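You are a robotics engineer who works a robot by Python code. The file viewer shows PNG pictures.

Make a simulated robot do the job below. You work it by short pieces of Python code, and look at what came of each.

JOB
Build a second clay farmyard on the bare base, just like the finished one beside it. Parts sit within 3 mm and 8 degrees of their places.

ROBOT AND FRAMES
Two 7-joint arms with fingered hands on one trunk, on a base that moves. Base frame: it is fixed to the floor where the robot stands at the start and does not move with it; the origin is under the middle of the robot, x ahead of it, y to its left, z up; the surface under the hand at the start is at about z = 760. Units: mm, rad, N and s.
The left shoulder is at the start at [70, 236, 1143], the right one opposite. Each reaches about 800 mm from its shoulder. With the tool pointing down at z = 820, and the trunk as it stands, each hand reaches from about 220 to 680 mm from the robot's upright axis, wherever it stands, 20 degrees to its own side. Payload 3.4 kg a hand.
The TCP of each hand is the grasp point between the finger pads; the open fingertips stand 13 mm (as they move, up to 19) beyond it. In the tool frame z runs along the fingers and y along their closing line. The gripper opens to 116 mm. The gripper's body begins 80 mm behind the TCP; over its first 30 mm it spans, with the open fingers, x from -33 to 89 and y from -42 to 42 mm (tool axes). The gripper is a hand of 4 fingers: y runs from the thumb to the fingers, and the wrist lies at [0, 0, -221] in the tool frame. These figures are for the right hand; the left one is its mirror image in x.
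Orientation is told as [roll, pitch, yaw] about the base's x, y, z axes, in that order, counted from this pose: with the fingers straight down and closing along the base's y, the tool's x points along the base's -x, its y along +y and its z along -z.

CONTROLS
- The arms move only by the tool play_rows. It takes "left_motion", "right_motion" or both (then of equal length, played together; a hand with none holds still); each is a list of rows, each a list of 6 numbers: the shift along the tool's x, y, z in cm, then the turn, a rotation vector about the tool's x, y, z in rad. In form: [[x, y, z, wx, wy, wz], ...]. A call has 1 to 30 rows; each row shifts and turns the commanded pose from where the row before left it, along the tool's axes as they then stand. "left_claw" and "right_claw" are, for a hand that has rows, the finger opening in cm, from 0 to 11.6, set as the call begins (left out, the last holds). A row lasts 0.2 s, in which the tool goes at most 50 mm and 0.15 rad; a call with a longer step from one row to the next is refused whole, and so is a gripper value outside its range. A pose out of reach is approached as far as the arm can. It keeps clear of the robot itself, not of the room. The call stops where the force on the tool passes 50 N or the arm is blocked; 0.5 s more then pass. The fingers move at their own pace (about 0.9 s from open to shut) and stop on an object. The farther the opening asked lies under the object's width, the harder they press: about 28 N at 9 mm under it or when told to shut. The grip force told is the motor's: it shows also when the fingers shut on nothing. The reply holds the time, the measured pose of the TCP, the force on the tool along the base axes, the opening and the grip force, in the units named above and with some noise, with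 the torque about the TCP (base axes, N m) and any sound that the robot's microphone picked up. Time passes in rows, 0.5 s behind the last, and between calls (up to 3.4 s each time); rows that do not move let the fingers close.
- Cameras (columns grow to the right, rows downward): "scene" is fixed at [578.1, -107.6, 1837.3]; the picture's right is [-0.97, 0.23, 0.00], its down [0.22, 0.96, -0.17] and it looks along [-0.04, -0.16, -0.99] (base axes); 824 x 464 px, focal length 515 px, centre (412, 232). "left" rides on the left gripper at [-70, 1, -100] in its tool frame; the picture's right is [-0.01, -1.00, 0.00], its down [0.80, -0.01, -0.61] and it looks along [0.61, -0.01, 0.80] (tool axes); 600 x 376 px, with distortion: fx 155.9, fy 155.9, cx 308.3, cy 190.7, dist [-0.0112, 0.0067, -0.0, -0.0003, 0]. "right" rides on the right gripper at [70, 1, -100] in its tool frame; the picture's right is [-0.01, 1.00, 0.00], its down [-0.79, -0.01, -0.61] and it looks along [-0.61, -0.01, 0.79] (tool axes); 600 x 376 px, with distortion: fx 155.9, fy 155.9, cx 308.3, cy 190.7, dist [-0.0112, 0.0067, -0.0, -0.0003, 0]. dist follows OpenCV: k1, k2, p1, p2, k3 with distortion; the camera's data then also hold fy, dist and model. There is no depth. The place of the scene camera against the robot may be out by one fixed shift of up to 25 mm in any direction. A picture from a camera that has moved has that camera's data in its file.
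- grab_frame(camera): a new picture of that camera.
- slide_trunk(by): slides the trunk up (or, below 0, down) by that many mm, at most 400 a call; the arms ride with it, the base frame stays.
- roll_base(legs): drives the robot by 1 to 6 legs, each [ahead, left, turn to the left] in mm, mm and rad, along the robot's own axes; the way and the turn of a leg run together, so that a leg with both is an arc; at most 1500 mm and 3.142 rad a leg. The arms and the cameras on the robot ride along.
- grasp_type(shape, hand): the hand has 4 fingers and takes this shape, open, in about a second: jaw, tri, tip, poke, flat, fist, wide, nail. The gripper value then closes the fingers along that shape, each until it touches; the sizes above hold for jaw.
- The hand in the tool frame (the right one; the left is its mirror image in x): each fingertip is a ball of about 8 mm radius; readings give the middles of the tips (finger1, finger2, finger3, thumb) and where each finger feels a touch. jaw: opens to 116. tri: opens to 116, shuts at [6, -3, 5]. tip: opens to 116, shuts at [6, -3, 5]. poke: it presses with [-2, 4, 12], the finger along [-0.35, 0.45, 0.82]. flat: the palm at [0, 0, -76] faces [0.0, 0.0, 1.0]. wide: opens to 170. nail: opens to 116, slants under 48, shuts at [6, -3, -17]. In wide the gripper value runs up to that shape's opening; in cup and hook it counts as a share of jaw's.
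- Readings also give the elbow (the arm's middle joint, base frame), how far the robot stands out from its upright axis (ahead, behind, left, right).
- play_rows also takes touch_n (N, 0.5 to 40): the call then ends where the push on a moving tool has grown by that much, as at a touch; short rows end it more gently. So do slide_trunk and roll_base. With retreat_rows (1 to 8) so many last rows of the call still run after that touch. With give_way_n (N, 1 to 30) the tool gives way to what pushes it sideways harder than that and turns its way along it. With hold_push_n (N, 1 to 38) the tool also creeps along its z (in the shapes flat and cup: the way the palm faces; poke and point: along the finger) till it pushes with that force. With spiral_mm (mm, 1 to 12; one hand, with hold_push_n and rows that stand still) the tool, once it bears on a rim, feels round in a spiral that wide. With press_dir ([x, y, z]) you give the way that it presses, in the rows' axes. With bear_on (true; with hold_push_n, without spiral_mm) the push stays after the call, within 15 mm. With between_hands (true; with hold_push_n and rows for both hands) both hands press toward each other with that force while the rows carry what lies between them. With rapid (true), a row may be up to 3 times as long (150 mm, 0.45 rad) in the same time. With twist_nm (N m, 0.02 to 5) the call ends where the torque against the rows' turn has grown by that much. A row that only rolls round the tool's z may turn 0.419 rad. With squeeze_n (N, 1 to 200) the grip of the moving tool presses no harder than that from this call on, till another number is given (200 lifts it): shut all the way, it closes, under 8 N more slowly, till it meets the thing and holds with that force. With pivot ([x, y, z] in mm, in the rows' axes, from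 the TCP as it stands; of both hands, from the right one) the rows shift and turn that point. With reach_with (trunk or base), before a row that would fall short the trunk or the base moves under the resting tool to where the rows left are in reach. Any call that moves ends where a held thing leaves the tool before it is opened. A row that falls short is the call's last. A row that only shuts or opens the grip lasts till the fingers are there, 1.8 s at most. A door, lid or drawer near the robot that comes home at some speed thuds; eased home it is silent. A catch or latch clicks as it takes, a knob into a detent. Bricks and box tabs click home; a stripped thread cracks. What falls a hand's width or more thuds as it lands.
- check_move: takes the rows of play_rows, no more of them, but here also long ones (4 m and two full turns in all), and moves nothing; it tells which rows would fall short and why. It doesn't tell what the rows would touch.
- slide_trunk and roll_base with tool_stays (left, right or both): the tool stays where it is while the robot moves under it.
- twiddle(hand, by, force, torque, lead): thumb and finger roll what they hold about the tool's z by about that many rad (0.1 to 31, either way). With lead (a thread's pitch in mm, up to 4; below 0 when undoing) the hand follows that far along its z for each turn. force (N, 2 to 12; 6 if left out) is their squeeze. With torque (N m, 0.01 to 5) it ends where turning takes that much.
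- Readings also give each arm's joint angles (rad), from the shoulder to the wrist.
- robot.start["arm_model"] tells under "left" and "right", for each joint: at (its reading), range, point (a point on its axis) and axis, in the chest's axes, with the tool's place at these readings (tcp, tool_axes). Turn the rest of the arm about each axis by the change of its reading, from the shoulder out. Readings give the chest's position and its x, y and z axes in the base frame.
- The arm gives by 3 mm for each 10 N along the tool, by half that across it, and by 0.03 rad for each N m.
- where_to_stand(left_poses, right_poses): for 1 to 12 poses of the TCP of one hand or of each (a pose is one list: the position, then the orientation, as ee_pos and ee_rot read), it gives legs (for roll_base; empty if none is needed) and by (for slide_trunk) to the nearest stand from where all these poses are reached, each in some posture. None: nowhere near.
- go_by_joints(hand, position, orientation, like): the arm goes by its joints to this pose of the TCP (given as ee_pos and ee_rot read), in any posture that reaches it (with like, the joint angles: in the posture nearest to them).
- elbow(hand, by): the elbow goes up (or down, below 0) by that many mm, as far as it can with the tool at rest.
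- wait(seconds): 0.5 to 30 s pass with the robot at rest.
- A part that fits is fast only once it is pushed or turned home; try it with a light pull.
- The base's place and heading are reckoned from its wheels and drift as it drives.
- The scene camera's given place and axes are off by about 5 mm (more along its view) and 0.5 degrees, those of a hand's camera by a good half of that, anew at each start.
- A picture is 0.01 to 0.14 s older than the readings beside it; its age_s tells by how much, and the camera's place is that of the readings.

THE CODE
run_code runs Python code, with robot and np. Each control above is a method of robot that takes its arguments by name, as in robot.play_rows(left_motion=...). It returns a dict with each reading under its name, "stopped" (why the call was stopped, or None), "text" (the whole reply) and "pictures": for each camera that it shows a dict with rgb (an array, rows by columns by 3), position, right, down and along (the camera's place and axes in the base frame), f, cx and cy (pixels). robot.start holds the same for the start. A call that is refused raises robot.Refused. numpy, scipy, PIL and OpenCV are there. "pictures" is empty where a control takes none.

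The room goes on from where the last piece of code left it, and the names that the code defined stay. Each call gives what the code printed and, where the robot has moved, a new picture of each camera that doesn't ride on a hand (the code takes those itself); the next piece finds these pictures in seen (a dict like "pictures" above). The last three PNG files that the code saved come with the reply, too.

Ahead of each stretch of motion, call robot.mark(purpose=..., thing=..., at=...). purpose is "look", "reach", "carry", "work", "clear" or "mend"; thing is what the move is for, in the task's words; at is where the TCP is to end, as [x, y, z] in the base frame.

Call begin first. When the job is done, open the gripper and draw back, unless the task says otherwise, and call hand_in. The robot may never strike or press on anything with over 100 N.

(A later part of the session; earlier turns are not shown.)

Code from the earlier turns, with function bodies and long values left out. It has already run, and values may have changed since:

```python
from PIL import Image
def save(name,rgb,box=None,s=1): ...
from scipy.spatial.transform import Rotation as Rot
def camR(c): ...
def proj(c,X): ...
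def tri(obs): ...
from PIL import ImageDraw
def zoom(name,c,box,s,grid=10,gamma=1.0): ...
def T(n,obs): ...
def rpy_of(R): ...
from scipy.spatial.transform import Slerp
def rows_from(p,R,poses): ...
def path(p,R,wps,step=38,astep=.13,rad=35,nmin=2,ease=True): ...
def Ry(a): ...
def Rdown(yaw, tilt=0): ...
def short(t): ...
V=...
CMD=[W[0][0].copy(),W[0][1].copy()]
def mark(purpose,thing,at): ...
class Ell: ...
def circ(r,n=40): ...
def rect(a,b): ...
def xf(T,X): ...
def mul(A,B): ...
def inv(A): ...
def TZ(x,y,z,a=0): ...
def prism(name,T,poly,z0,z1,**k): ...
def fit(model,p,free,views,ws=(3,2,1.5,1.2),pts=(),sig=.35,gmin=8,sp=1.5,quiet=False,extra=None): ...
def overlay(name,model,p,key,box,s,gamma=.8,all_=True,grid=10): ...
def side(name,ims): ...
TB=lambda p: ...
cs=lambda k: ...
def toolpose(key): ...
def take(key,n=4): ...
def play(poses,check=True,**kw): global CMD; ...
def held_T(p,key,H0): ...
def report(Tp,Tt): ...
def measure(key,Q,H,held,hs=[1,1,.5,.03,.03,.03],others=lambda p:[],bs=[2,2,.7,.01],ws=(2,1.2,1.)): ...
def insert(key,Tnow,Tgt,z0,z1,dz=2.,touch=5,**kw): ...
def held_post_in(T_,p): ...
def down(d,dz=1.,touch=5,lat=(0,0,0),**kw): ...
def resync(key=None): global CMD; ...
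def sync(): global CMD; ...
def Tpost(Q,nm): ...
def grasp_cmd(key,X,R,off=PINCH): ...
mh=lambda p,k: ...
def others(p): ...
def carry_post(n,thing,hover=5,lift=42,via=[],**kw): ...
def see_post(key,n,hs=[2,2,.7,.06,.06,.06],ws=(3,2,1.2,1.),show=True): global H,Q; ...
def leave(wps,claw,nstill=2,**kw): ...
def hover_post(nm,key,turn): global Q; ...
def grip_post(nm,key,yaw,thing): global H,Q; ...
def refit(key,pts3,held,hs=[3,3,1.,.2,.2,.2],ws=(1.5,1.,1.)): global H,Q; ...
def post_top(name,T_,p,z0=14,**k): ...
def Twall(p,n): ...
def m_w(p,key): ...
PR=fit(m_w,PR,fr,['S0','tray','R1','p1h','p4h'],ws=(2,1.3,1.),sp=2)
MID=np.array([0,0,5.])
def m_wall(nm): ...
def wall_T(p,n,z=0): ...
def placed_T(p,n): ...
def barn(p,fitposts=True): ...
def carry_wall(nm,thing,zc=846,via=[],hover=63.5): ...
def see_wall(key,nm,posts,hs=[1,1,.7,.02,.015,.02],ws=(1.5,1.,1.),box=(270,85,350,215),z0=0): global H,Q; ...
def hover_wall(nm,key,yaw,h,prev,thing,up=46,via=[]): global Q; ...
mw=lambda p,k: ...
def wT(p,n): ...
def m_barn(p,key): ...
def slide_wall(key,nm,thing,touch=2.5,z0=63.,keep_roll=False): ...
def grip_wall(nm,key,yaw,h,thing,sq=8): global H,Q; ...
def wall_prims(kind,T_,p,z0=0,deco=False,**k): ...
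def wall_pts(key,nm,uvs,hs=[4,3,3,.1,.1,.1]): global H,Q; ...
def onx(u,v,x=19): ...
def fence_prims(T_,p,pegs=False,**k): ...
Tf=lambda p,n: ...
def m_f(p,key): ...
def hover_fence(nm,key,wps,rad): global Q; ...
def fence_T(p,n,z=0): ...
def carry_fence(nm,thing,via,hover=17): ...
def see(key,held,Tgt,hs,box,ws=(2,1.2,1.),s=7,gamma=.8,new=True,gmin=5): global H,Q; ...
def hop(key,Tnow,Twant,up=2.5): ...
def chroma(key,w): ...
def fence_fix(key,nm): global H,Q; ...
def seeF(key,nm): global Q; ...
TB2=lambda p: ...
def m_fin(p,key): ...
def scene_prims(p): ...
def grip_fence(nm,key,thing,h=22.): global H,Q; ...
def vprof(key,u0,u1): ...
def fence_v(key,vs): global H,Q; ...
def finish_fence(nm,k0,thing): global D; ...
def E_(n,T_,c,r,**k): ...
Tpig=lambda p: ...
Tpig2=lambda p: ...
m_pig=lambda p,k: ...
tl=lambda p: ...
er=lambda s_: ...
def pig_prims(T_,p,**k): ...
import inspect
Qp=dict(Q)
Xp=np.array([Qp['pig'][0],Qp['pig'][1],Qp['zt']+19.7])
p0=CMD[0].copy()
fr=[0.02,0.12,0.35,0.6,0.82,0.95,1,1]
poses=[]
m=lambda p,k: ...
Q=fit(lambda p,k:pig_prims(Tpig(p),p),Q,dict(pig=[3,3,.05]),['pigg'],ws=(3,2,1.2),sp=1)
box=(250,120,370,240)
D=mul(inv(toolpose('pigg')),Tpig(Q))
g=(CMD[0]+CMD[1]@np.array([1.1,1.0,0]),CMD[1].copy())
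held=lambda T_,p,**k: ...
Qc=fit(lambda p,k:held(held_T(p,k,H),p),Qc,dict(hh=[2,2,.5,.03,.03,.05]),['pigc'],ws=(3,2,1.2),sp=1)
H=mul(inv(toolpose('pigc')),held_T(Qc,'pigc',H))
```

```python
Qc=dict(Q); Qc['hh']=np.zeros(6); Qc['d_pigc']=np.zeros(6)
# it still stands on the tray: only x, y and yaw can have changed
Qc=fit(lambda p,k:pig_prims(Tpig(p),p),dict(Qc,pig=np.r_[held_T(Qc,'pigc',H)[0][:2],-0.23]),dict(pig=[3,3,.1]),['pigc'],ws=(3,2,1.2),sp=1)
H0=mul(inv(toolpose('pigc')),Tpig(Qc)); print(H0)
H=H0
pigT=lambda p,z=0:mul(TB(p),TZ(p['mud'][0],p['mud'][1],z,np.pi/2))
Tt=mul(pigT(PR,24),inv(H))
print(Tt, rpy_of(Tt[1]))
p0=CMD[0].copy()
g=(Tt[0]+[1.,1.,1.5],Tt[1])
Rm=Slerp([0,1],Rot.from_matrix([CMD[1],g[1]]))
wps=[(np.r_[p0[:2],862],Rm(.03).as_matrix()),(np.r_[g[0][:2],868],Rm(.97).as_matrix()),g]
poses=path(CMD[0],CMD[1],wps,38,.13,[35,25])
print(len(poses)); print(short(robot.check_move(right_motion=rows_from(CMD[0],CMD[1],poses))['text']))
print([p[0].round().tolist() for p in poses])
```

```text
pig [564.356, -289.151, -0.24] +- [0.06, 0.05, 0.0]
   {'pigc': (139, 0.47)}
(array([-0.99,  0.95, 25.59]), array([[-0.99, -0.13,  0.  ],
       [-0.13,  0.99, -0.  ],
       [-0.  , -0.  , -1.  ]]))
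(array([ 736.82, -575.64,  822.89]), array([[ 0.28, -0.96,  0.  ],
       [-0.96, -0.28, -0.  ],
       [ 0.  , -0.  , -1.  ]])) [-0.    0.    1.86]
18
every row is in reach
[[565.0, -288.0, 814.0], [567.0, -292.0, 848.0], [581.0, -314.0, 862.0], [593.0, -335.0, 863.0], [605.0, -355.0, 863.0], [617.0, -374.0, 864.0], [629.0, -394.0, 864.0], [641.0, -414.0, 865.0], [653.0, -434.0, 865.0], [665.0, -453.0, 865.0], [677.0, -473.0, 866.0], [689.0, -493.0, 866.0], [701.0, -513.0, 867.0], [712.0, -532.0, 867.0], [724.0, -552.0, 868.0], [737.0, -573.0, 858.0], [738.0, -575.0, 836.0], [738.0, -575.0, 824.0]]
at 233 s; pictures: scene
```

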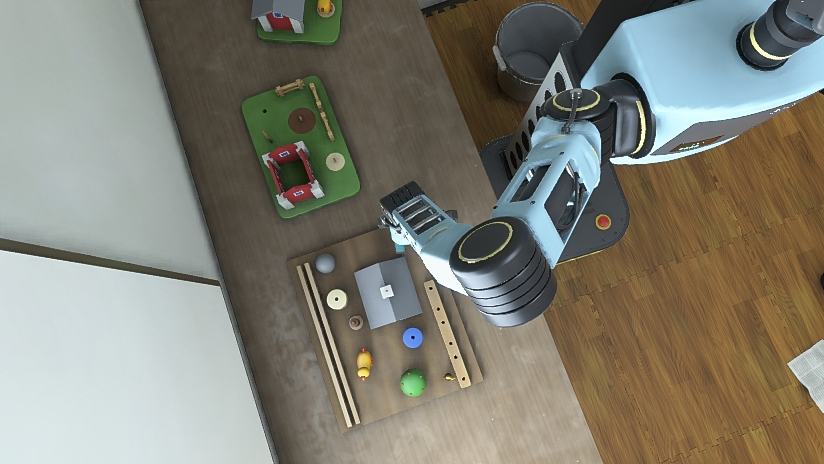

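```python
mark('carry','pig',mul(pigT(PR,0),inv(H))[0])
play(poses+[poses[-1]])
D=see('piga',held,lambda p:pigT(p,0),[2,2,1,.04,.04,.05],(230,100,390,260),s=5)
save('b.png',V['piga']['rgb'],None,2)
```

```text
t 237.4 pos [739.3, -574.0, 824.2] F [-0.4, 0.2, 0.5] T [-0.01, 0.0, -0.04] gap 11.1 grip 8.0 q [ 2.61  1.56  0.86  1.24  1.46  1.26 -1.44]  
piga tool-cmd [ 0.12 -0.11  0.33] [-2.49 -0.02  6.03] tips [[19.3, 15.7, 4.2], [-18.6, 14.6, 3.3], [-19.0, -14.9, 3.4], [19.1, -10.5, 4.7]] [[15.7, 12.4, 3.7], [-16.5, 8.9, 3.6], [-15.9, -9.1, 3.3], [15.7, -6.9, 4.9]]
   B [769.654, -449.049, 774.915, 0.151] +- [0.07, 0.06, 0.13, 0.0]
   {'piga': (197, 0.16)}
   hh [0.015, 0.051, 1.002, -0.002, -0.069, 0.015] +- [0.19, 0.23, 0.38, 0.01, 0.01, 0.01]
   {'piga': (133, 0.39)}
part in target frame: pos [ 2.64 -0.66 24.63] rot deg [ 0.68 -3.74 -0.29]
at 237 s; pictures: scene, a.png, b.png
```

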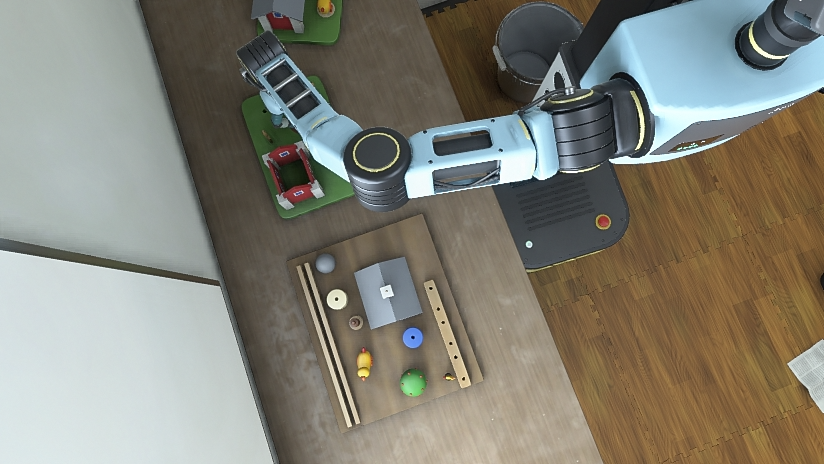

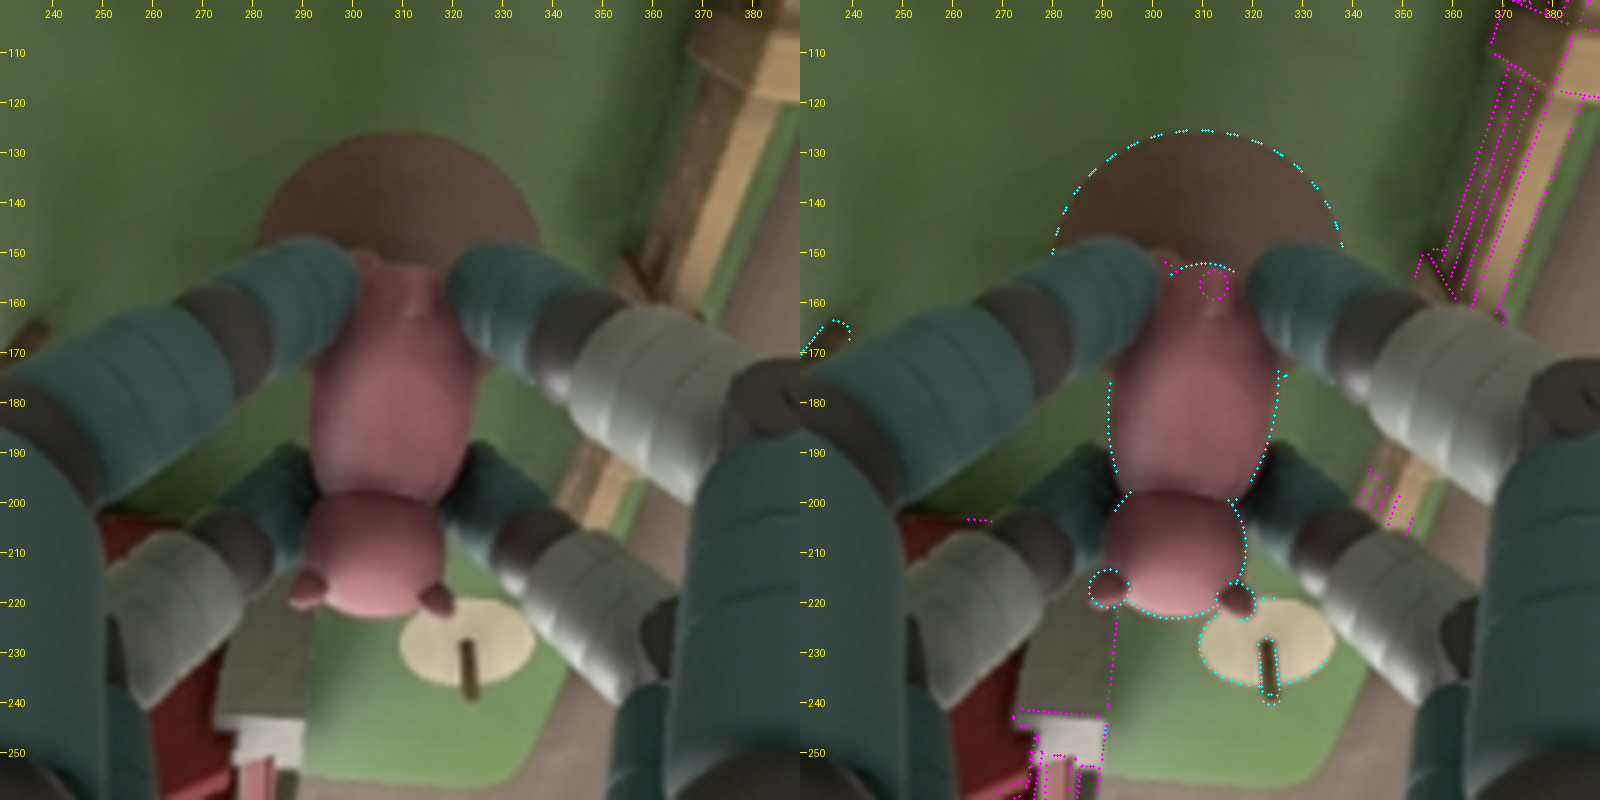

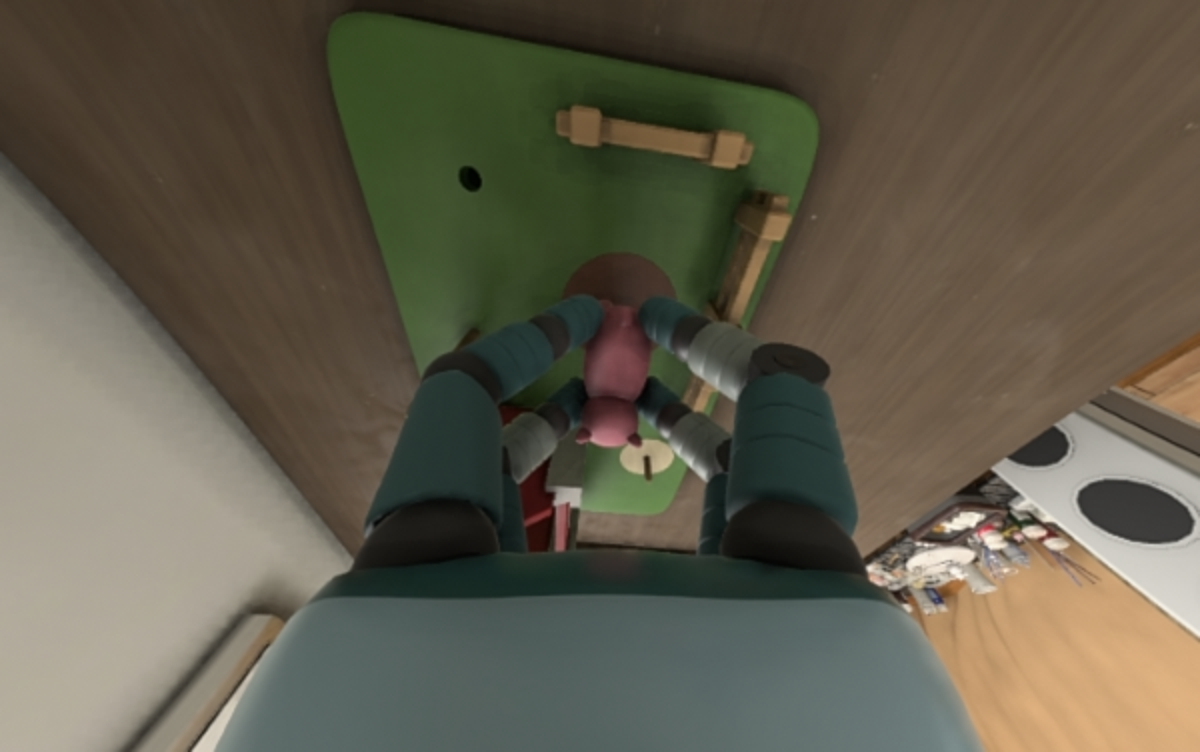

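```python
Qa=dict(Q); Ha=(H[0].copy(),H[1].copy())
def freefit(key,Hs,Pp,hs=[2,2,1.5,.1,.1,.1],ck=None):
    q=dict(Pp); q['hh']=np.zeros(6); q['d_'+key]=np.zeros(6)
    kk=ck or key
    if ck: q['d_'+ck]=np.zeros(6)
    q=fit(lambda p,k:held(held_T(p,key,Hs),p),q,dict(hh=hs),[kk],ws=(2,1.2,1.),sp=.7,gmin=4,quiet=True)
    Hn=mul(inv(toolpose(key)),held_T(q,key,Hs))
    print(key,'belly',xf(Hn,[0,0,5]),'centre',xf(Hn,[0,0,19.7]),'rot',np.degrees(Rot.from_matrix(Hn[1]@np.diag([-1,1,-1.])).as_rotvec()))
    return Hn
Hg=mul(inv(toolpose('pigg')),TZ(563.658,-290.238,Q['zt'],-.114))
print('pigg flat belly',xf(Hg,[0,0,5]),np.degrees(Rot.from_matrix(Hg[1]@np.diag([-1,1,-1.])).as_rotvec()))
for key,Hs in(('pigg',Hg),('pigc',H0),('piga',H0)):
    freefit(key,Hs,Qa)
    try:
        ck=chroma(key,[1,-1,0]); freefit(key,Hs,Qa,ck=ck)
    except Exception as e: print(e)
box=(280,140,340,230)
side('a.png',[zoom(None,V[k],box,8,gamma=.7) for k in('pigg','pigc','piga')])
```

```text
pigg flat belly [ 1.25  1.19 20.  ] [ 0.02 -0.    0.3 ]
pigg belly [-0.87  0.73 20.6 ] centre [0.56 1.07 5.98] rot [ 1.27 -5.62  1.64]
pigg belly [-0.8   0.98 20.71] centre [0.41 1.09 6.06] rot [ 0.41 -4.7   0.36]
pigc belly [-2.13  0.84 20.35] centre [-0.89  0.94  5.7 ] rot [ 0.05 -4.86  8.07]
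pigc belly [-2.26  0.88 20.44] centre [-1.12  1.04  5.79] rot [ 0.28 -4.48  8.41]
piga belly [-2.72  0.52 20.49] centre [-1.28  0.68  5.87] rot [ 0.18 -5.65  8.9 ]
piga belly [-2.03  0.7  20.2 ] centre [-1.13  0.64  5.53] rot [-0.5  -3.48  8.21]
at 237 s; pictures: a.png
```

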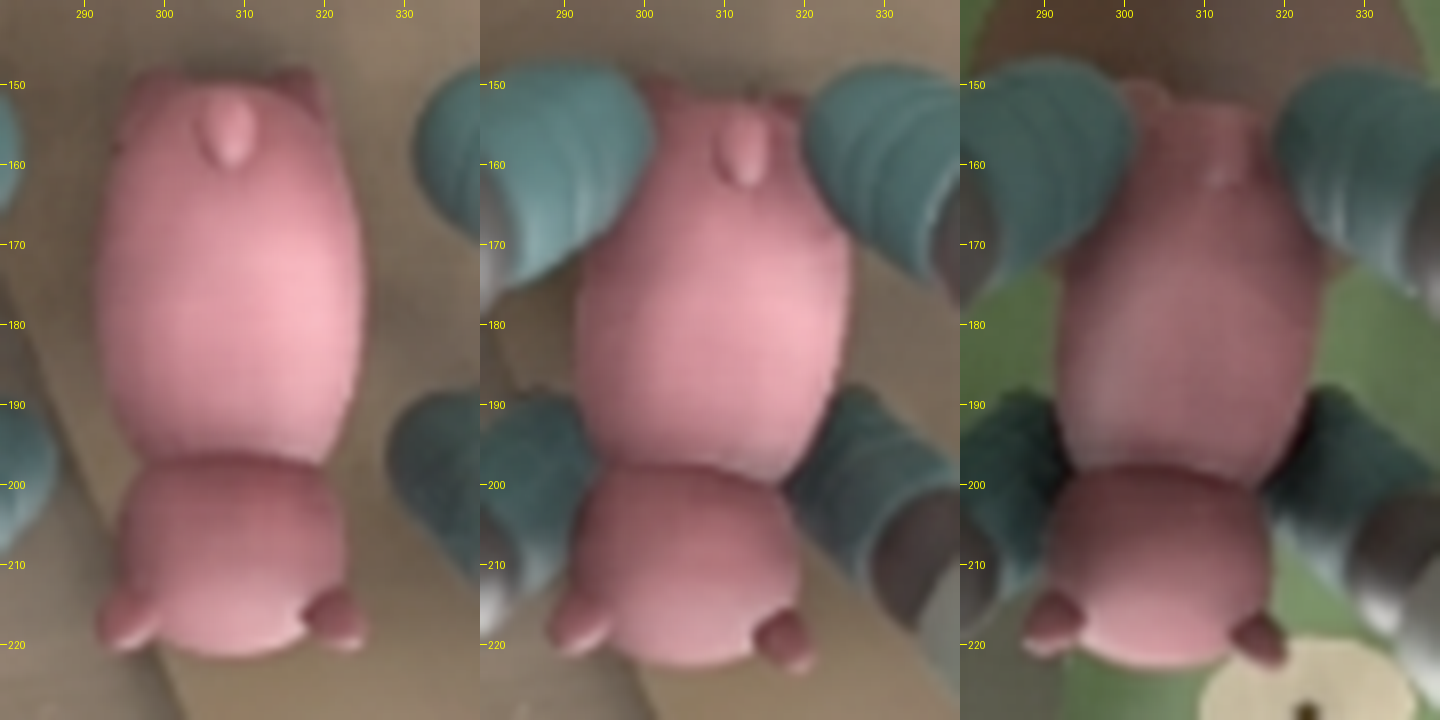

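```python
H=(H0[0]+np.array([-.15,-.25,0]),H0[1]); Q=dict(Qa); Q['hh']=np.zeros(6)
Tn=held_T(Q,'piga',H); report(Tn,pigT(Q))
r=insert('piga',Tn,pigT(Q),19,-1.5,dz=2.,touch=4)
print(r['stopped']); 
if r['stopped']: sync()
take('pigb')
Hs=H
Qb=fit(lambda p,k:scene_prims(p)+held(held_T(p,k,H),p,fit=False),dict(Q,d_pigb=np.zeros(6)),dict(B=[3,3,2,.02]),['pigb'],ws=(4,2,1.2,1.),sp=1)
report(held_T(Qb,'pigb',H),pigT(Qb))
freefit('pigb',H,Qb)
box=(230,100,390,260)
side('a.png',[zoom(None,V['pigb'],box,5),overlay(None,lambda p,k:scene_prims(p)+held(held_T(p,k,H),p),Qb,'pigb',box,5)])
```

```text
part in target frame: pos [ 1.44 -0.87 24.21] rot deg [0.02 0.14 0.56]
t 240.5 pos [737.8, -574.3, 800.0] F [-1.9, 2.0, 1.1] T [0.02, 0.04, 0.0] gap 11.4 grip 8.1 q [ 2.62  1.61  0.89  1.2   1.46  1.22 -1.41]  
None
pigb tool-cmd [ 0.16  1.16 -0.18] [-5.88  1.87  8.66] tips [[18.9, 16.6, 4.1], [-19.2, 14.5, 5.1], [-19.0, -14.9, 3.4], [19.1, -10.5, 4.7]] [[16.4, 11.4, 4.3], [-16.3, 9.6, 5.0], [-15.8, -10.9, 3.6], [16.0, -7.6, 4.8]]
   B [768.893, -448.693, 773.988, 0.154] +- [0.06, 0.05, 0.08, 0.0]
   {'pigb': (212, 0.22)}
part in target frame: pos [ 0.87 -0.48 -1.08] rot deg [ 0.14  0.18 -0.04]
pigb belly [-1.87  1.24 19.63] centre [-0.76  0.88  4.97] rot [-1.65 -4.22  7.09]
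at 240 s; pictures: scene, a.png
```

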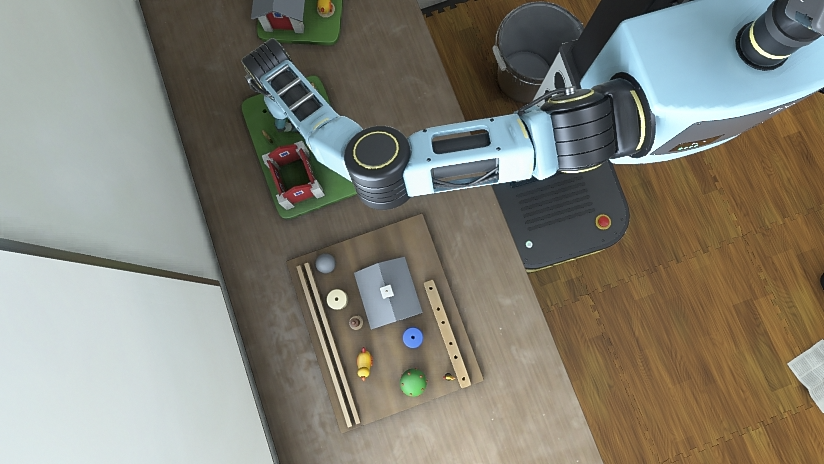

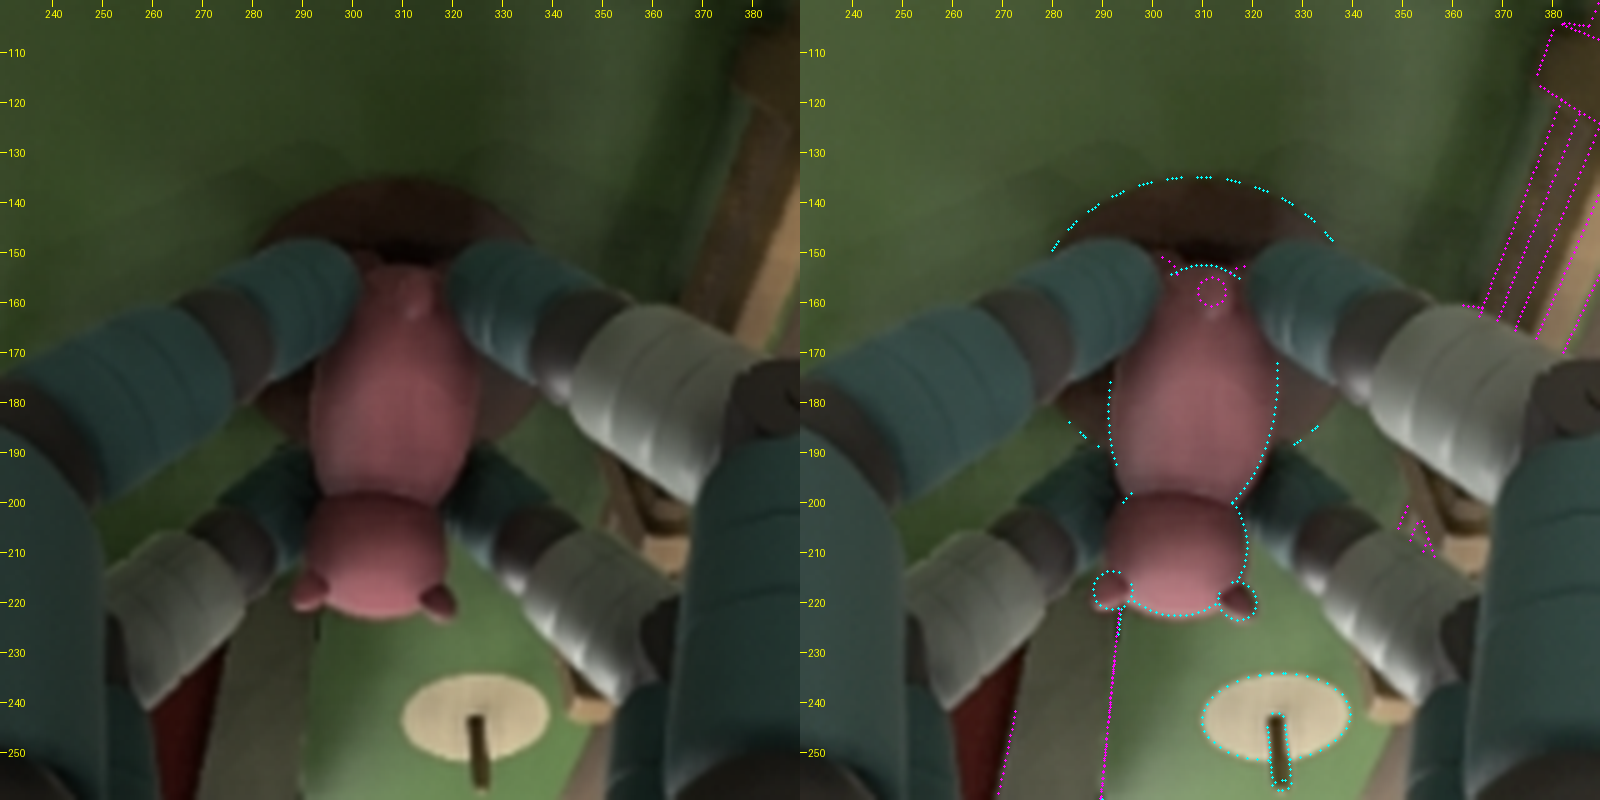

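```python
def crops(X,keys,half=32,s=6,name='a.png',gamma=.8,model=None,p=None,cols=4):
    ims=[]
    for k in keys:
        c=cs(k); uv=proj(c,X)[0]; d=np.linalg.norm(np.array(X)-np.array(c['position']))
        f=V[k].get('f',156); h=max(10,int(half*f/d*1.25))
        u,v=int(uv[0]),int(uv[1]); box=(u-h,v-h,u+h,v+h); ss=380/(2*h)
        im=zoom(None,V[k],box,ss,gamma=gamma) if model is None else overlay(None,model,p,k,box,ss,gamma=gamma)
        ImageDraw.Draw(im).text((170,360),k,fill='white'); ims.append(im)
    W=Image.new('RGB',(380*min(cols,len(ims)),380*((len(ims)+cols-1)//cols)))
    for i,im in enumerate(ims): W.paste(im,(380*(i%cols),380*(i//cols)))
    W.save(name)
def visible(X,dmax=330):
    out=[]
    for k in V:
        if '#' in k or k in('tipopen',): continue
        try: c=cs(k)
        except Exception: continue
        Y=(np.array(X)-np.array(c['position']))@camR(c).T
        if Y[2]<=10: continue
        uv=proj(c,X)[0]; d=np.linalg.norm(Y)
        if 10<uv[0]<590 and 10<uv[1]<275 and d<dmax and np.hypot(Y[0],Y[1])/Y[2]<2.2: out.append((round(d),k,uv.round().tolist()))
    return sorted(out)
Xh=[700,-55,788]
print(visible(Xh))
crops(Xh,['tray','R1','p4h','p4g','w4h','w3h','w3g','F2h','F3h','F1h','g2h','pigh'],36)
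Xm=xf(TB2(PR),[-88,-8,20]) if callable(TB2) else xf(TB2,[-88,-8,20])
crops(Xm,['m1','m2'],36,name='b.png')
```

```text
[(126, 'p4g', [297.0, 56.0]), (135, 'w4g', [401.0, 83.0]), (169, 'w3g', [369.0, 190.0]), (171, 'p4h', [294.0, 60.0]), (173, 'w4h', [373.0, 81.0]), (208, 'w3h', [369.0, 170.0]), (209, 'F3g', [12.0, 48.0]), (217, 'F2g', [119.0, 169.0]), (226, 'F3h', [52.0, 55.0]), (235, 'F2h', [134.0, 155.0]), (244, 'g2g', [351.0, 225.0]), (250, 'F1g', [165.0, 222.0]), (261, 'g2h', [345.0, 211.0]), (264, 'F1h', [175.0, 207.0]), (294, 'p2g1', [461.0, 235.0]), (294, 'p2g2', [461.0, 235.0]), (299, 'p2g0', [461.0, 238.0]), (308, 'p1h', [500.0, 134.0]), (323, 'pigc', [510.0, 254.0]), (323, 'pigg', [512.0, 253.0])]
at 240 s; pictures: a.png, b.png
```

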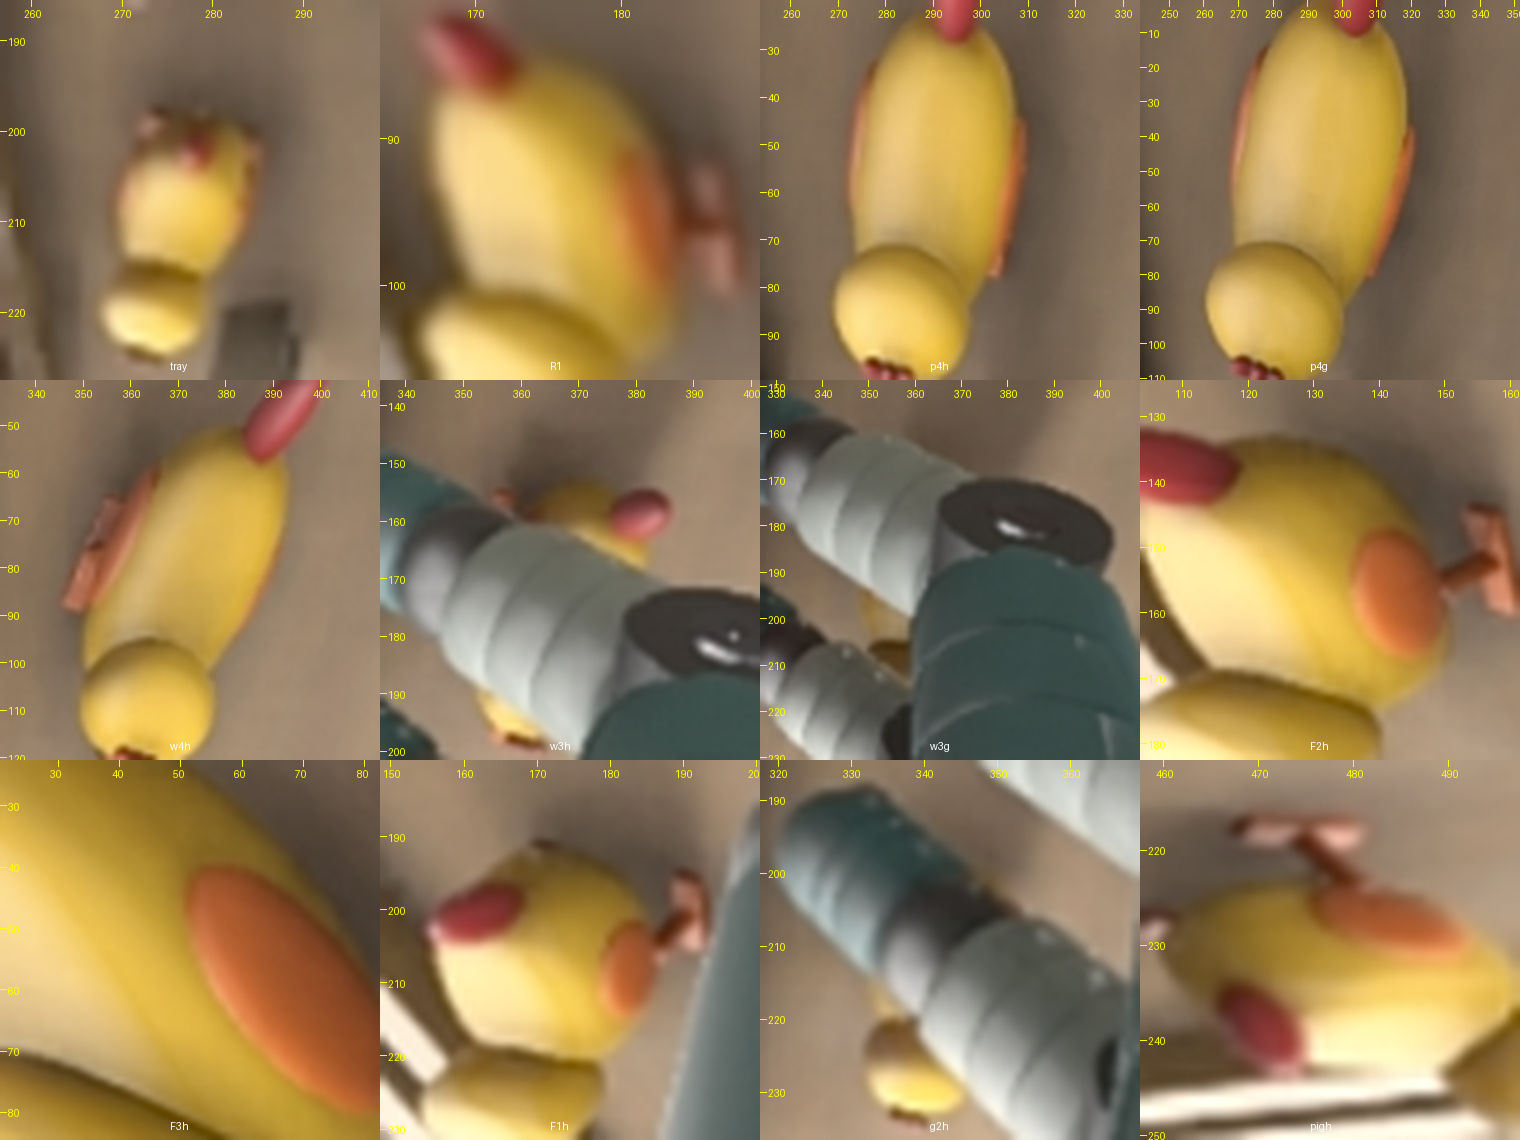

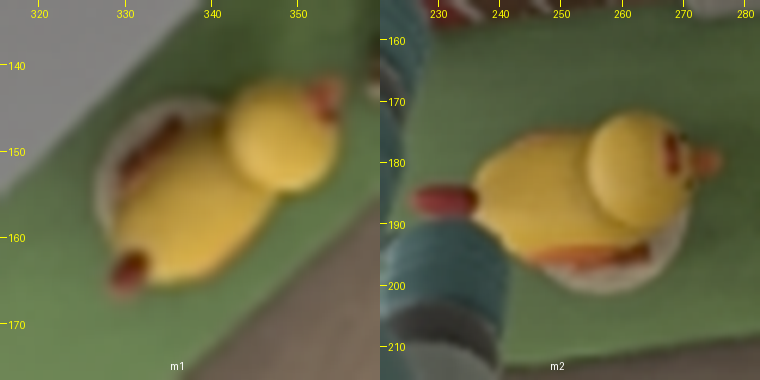

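```python
def crops(X,keys,half=32,name='a.png',gamma=.8,model=None,p=None,cols=4,S=380):
    ims=[]
    for k in keys:
        c=cs(k); pts=np.array(X)+half*np.array([[1,0,0],[-1,0,0],[0,1,0],[0,-1,0],[0,0,1],[0,0,-1.]])
        uv=proj(c,pts); lo,hi=uv.min(0),uv.max(0); m_=(lo+hi)/2; h=int(max(8,(hi-lo).max()/2*1.15))
        u,v=int(m_[0]),int(m_[1]); box=(u-h,v-h,u+h,v+h); ss=S/(2*h)
        im=zoom(None,V[k],box,ss,gamma=gamma) if model is None else overlay(None,model,p,k,box,ss,gamma=gamma)
        ImageDraw.Draw(im).text((S//2,S-20),k,fill='white'); ims.append(im)
    W=Image.new('RGB',(S*min(cols,len(ims)),S*((len(ims)+cols-1)//cols)))
    for i,im in enumerate(ims): W.paste(im,(S*(i%cols),S*(i//cols)))
    W.save(name)
HK=['tray','R1','p4h','p4g','w4h','w4g','F2h','F2g','F1h','F1g','pigg','p1h']
crops([700,-50,797],HK,40)
```

```text
at 240 s; pictures: a.png
```

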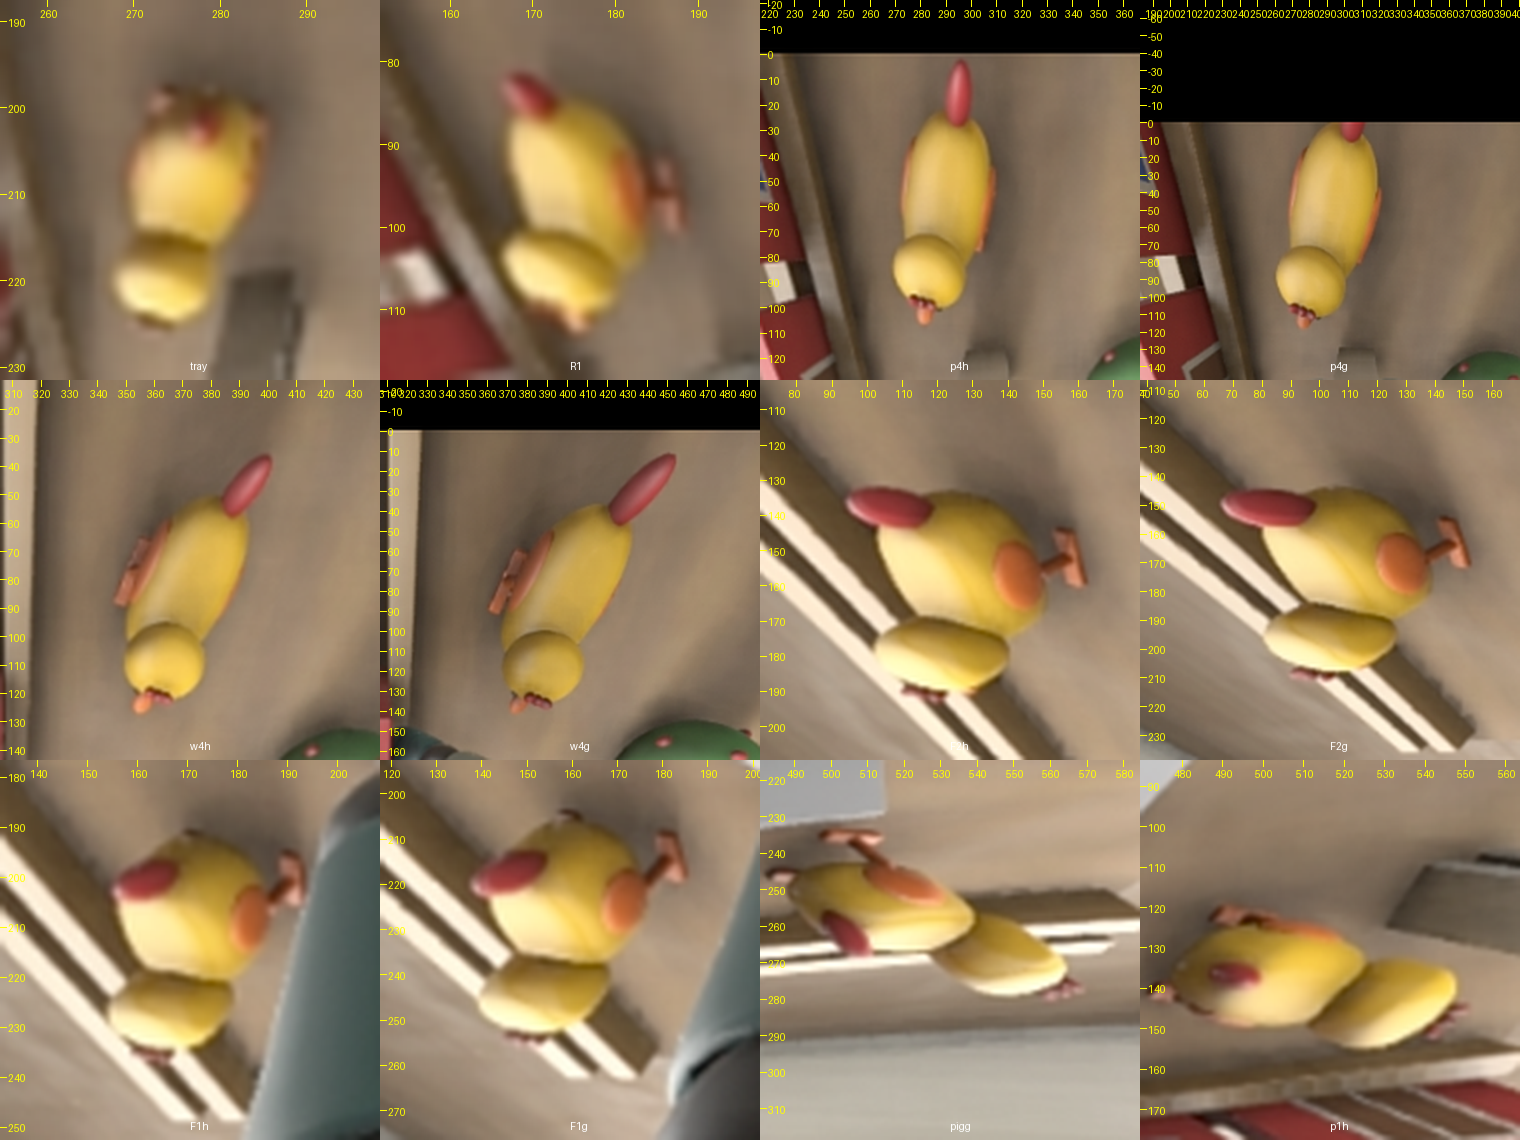

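```python
def TT(n,obs): return T(n,[(cs(k),u,v) for k,u,v in obs])
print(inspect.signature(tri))
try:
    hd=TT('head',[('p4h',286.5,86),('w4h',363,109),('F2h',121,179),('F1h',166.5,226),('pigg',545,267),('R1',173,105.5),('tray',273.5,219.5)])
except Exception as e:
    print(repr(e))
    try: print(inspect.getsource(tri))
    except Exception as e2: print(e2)
```

```text
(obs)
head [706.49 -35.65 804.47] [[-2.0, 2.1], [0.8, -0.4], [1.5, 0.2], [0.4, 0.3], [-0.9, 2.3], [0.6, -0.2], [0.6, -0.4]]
at 240 s; pictures: none, as the robot has not moved
```

```python
bd=TT('body',[('p4h',291,52),('w4h',375,79),('F2h',126,154),('F1h',171,206),('pigg',512,254),('R1',175,94),('p1h',498,136)])
tl=TT('tail',[('p4h',295.5,16),('w4h',393,46),('F2h',106,138),('F1h',161.5,200),('pigg',504,263),('p1h',493,137),('R1',169.5,84)])
ft=TT('foot',[('F2h',157,151.5),('F1h',191.5,200),('R1',186.5,96),('pigg',505,236)])
ft2=TT('foot2',[('w4h',354,78),('w4g',371.5,78)])
wg=TT('wing',[('F2h',142.5,156.5),('F1h',182.5,208),('pigg',520,248),('p4h',305,52)])
bk=TT('beak',[('p4h',281,103),('w4h',356,124),('w4g',376,140)])
cb=TT('comb',[('p4h',281,98),('w4h',361,121),('F2h',116,190.5),('F1h',163,236),('pigg',562,277)])
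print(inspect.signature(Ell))
```

```text
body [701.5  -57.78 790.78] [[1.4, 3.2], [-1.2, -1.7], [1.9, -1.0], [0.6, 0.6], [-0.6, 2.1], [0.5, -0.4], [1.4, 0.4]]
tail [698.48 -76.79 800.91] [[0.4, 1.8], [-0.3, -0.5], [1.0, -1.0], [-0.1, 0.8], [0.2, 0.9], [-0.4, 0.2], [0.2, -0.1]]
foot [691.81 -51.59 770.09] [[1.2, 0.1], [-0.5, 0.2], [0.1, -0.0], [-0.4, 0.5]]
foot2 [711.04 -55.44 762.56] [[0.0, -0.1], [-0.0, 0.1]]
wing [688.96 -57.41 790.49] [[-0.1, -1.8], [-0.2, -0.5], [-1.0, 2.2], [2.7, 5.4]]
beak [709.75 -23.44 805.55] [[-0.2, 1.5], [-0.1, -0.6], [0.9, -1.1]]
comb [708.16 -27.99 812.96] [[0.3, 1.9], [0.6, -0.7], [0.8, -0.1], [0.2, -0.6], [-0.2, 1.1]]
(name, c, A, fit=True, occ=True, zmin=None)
at 240 s; pictures: none, as the robot has not moved
```

```python
def hen_prims(T_,p,**k):
    pr=[E_('hb',T_,[0,0,p['hbz']],p['hbr'],**k),E_('hhd',T_,[p['hhc'][0],0,p['hhc'][1]],p['hhr'],**k)]
    Tt_=mul(T_,(np.array([p['htc'][0],0,p['htc'][1]]),Ry(float(p['hta']))))
    pr.append(E_('ht',Tt_,[0,0,0],p['htr'],**k))
    pr.append(E_('hk',T_,[p['hkc'][0],0,p['hkc'][1]],p['hkr'],**k))
    for s_ in(-1,1):
        pr.append(E_('hw',T_,[p['hwc'][0],s_*p['hwc'][1],p['hwc'][2]],p['hwr'],**k))
        pr.append(prism('hf',T_,rect(p['hf'][0],p['hf'][1])+[p['hfc'][0],s_*p['hfc'][1]],0,2.5,**k))
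        pr.append(prism('hl',T_,circ(1.8,12)+[p['hfc'][0],s_*p['hfc'][1]],2.5,14,fit=False))
    return pr
Then=lambda p:TZ(p['hen'][0],p['hen'][1],p['zt'],p['hen'][2])
PR.update(hen=np.array([701.5,-56.5,1.35]),hbz=np.array(23.),hbr=np.array([21,14,15.]),hhc=np.array([21.5,37.]),hhr=np.array([11.,11,11]),htc=np.array([-20.,32]),hta=np.array(-.6),htr=np.array([4.,3.5,9]),hkc=np.array([34,37.5]),hkr=np.array([4,2.2,2.]),hwc=np.array([-1,12.,23]),hwr=np.array([12,3.,7]),hf=np.array([20,4.]),hfc=np.array([2,10.5]))
HK=['R1','p4h','p4g','w4h','w4g','F2h','F2g','F1h','F1g','pigg','p1h','tray']
mh=lambda p,k:hen_prims(Then(p),p)
Qh=dict(PR)
dfree={'d_'+k:[1.5,1.5,1.5,3,3,3] for k in HK if k not in('R1','tray')}
Qh=fit(mh,Qh,dict(hen=[3,3,.1],**dfree),HK,ws=(4,3),sp=1.5,quiet=True)
Qh=fit(mh,Qh,dict(hen=[3,3,.1],hbz=2,hbr=[2,2,2],hhc=[2,2],hhr=[1,1,1],htc=[2,2],hta=.3,htr=[1,1,2],hkc=[2,2],hkr=[1,1,1],hwc=[2,1,2],hwr=[2,1,1],hf=[3,1],hfc=[2,2],**dfree),HK,ws=(3,2,1.5,1.2),sp=1.5)
crops([702,-52,797],HK,40,model=mh,p=Qh)
```

```text
Traceback (most recent call last):
  File "code116", line 17, in <module>
    Qh=fit(mh,Qh,dict(hen=[3,3,.1],**dfree),HK,ws=(4,3),sp=1.5,quiet=True)
TypeError: visible() takes from 1 to 2 positional arguments but 3 were given
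at 240 s; pictures: none, as the robot has not moved
```

```python
seers=visible
import gc,types,linecache,dis
print([ (o.__code__.co_filename,o.__code__.co_argcount) for o in gc.get_objects() if isinstance(o,types.FunctionType) and o.__name__=='visible'])
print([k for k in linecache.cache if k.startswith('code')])
for n,f in list(globals().items()):
    if isinstance(f,types.FunctionType) and f.__code__.co_filename.startswith('code'):
        def names(c):
            s=set(c.co_names)
            for k in c.co_consts:
                if isinstance(k,types.CodeType): s|=names(k)
            return s
        if 'visible' in names(f.__code__): print('uses',n,f.__code__.co_filename)
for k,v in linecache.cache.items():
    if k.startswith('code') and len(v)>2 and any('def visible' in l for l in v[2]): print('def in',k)
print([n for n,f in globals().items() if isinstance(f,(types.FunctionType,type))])
```

```text
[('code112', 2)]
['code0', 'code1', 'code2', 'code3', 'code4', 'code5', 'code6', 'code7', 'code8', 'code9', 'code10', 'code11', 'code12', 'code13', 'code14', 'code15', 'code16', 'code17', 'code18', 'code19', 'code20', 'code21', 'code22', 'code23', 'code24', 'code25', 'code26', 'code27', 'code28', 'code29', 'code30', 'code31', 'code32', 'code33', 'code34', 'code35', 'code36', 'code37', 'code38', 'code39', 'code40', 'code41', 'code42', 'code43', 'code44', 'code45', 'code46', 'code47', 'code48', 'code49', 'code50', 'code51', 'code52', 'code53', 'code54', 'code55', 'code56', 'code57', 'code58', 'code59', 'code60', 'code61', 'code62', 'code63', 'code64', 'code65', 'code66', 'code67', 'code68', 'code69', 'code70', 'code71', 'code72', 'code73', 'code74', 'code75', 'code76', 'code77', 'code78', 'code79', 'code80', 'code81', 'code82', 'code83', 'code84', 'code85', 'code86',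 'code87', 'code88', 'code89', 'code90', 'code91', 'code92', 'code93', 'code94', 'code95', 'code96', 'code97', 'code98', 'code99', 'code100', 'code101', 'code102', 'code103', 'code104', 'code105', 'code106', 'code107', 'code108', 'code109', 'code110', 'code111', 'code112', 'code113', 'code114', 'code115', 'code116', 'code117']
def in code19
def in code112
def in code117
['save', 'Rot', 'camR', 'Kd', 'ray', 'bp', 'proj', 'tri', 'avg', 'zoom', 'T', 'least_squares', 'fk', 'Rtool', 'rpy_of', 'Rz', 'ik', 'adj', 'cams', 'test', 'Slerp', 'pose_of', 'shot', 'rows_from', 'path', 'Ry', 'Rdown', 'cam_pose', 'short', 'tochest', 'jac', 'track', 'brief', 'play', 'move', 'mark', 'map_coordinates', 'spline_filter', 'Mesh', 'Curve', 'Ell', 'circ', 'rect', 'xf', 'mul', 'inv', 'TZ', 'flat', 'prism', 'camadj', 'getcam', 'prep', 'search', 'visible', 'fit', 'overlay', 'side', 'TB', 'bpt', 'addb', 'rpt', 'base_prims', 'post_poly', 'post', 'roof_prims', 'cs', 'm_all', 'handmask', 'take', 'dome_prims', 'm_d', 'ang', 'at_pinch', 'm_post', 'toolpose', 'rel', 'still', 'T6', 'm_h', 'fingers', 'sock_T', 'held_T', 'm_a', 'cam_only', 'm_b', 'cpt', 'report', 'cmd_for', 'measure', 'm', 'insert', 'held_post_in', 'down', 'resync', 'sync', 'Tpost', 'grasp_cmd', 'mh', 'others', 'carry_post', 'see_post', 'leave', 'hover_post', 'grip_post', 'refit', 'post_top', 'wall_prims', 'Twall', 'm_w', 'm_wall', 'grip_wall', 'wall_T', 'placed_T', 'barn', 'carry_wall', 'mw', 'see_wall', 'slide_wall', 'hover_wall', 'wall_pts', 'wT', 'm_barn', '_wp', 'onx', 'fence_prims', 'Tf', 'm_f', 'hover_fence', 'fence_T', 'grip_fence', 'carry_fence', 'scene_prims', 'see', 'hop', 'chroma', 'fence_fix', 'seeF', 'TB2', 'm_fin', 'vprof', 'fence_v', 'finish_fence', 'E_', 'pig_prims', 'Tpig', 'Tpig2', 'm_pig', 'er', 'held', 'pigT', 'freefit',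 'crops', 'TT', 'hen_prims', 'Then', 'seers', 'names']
at 240 s; pictures: none, as the robot has not moved
```

```python
def visible(c,prims,sp=1.5,all_=False):
    o=np.array(c['position']); out=[]; H,Wd=c['rgb'].shape[:2]
    occ=c.get('occ',[])
    for k,m in enumerate(prims):
        if not (m.fit or all_): continue
        I=m.sample(c,sp)
        if not len(I): continue
        X=m.pts(I,o); uv=proj(c,X); ok=((X-o)@camR(c)[2]>10)&(uv[:,0]>3)&(uv[:,0]<Wd-4)&(uv[:,1]>3)&(uv[:,1]<H-4)
        if not ok.any(): continue
        I,X,uv=I[ok],X[ok],uv[ok]; ok=np.ones(len(I),bool)
        if 'mask' in c: ok&=~c['mask'][uv[:,1].round().astype(int),uv[:,0].round().astype(int)]
        for m2 in list(prims)+list(occ):
            if m2.occ and ok.any(): ok&=~m2.hides(o,X)
        if ok.any(): out.append((k,I[ok],X[ok],uv[ok]))
    return out
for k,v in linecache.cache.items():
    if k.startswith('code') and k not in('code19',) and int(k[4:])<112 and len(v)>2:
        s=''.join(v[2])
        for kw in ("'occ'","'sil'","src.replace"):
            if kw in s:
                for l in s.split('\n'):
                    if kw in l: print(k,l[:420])
```

```text
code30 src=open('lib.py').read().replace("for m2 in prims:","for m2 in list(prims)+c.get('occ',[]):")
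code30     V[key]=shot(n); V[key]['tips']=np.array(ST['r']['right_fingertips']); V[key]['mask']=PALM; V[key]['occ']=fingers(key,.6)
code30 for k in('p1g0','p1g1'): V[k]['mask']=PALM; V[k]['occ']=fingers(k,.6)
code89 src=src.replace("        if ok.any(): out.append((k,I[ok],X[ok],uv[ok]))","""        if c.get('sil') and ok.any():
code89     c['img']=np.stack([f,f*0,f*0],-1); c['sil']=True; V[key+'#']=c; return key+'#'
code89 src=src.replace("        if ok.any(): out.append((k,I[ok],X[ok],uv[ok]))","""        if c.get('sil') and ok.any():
at 240 s; pictures: none, as the robot has not moved
```

```python
s=open('lib.py').read(); i=s.index('def visible')
exec(s[i:s.index('def fit')])
Qh=dict(PR)
Qh=fit(mh,Qh,dict(hen=[3,3,.1],**dfree),HK,ws=(4,3),sp=1.5,quiet=True)
Qh=fit(mh,Qh,dict(hen=[3,3,.1],hbz=2,hbr=[2,2,2],hhc=[2,2],hhr=[1,1,1],htc=[2,2],hta=.3,htr=[1,1,2],hkc=[2,2],hkr=[1,1,1],hwc=[2,1,2],hwr=[2,1,1],hf=[3,1],hfc=[2,2],**dfree),HK,ws=(3,2,1.5,1.2),sp=1.5)
crops([702,-52,797],HK,40,model=mh,p=Qh)
```

```text
hen [703.844, -53.962, 1.369] +- [0.11, 0.14, 0.0]
   hbz 20.543 +- 0.07
   hbr [22.61, 13.968, 14.014] +- [0.08, 0.05, 0.07]
   hhc [19.184, 34.828] +- [0.07, 0.09]
   hhr [10.173, 11.949, 11.47] +- [0.04, 0.04, 0.07]
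   htc [-21.893, 30.856] +- [0.08, 0.1]
   hta -0.562 +- 0.0075
   htr [4.733, 3.482, 8.839] +- [0.04, 0.04, 0.1]
   hkc [31.161, 35.175] +- [0.23, 0.18]
   hkr [3.622, 2.194, 2.069] +- [0.25, 0.08, 0.35]
   hwc [-2.156, 12.22, 19.675] +- [0.08, 0.06, 0.1]
   hwr [10.707, 2.376, 5.93] +- [0.08, 0.08, 0.13]
   hf [18.421, 4.005] +- [0.1, 0.07]
   hfc [1.016, 11.995] +- [0.07, 0.05]
   d_p4h [-0.733, 2.446, -0.673, -0.189, 3.465, 0.629] +- [0.39, 0.42, 0.46, 2.52, 2.08, 1.97]
   d_p4g [-0.615, 0.85, 0.361, -2.305, -4.069, -2.365] +- [0.31, 0.3, 0.32, 2.45, 2.37, 1.79]
   d_w4h [-1.436, -0.216, 0.402, 0.969, 1.64, -0.089] +- [0.39, 0.4, 0.42, 2.38, 2.11, 1.96]
   d_w4g [-1.107, 0.913, 0.394, 1.672, 1.72, -1.711] +- [0.29, 0.3, 0.32, 2.21, 1.9, 1.9]
   d_F2h [0.737, -0.297, -0.563, -0.964, 1.377, 0.489] +- [0.59, 0.6, 0.53, 2.25, 2.34, 2.31]
   d_F2g [1.205, 0.767, -0.242, -1.504, 1.872, -1.211] +- [0.53, 0.53, 0.47, 2.08, 2.29, 2.23]
   d_F1h [0.497, -0.232, -0.406, -1.615, -0.069, 1.907] +- [0.72, 0.64, 0.71, 2.46, 2.49, 2.46]
   d_F1g [1.568, -0.302, -0.064, 0.225, 0.692, 1.322] +- [0.67, 0.6, 0.63, 2.33, 2.46, 2.31]
   d_pigg [0.792, 0.449, 0.3, 1.212, -1.612, 4.4] +- [0.68, 0.75, 0.8, 2.33, 2.18, 2.18]
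   d_p1h [0.49, 0.369, 1.603, 2.999, 0.242, 0.809] +- [0.69, 0.7, 0.76, 2.1, 2.2, 2.2]
   {'R1': (81, 0.31), 'p4h': (194, 0.33), 'p4g': (213, 0.4), 'w4h': (220, 0.31), 'w4g': (319, 0.43), 'F2h': (197, 0.31), 'F2g': (222, 0.35), 'F1h': (117, 0.35), 'F1g': (147, 0.34), 'pigg': (195, 0.44), 'p1h': (172, 0.4), 'tray': (67, 0.54)}
at 240 s; pictures: a.png
```

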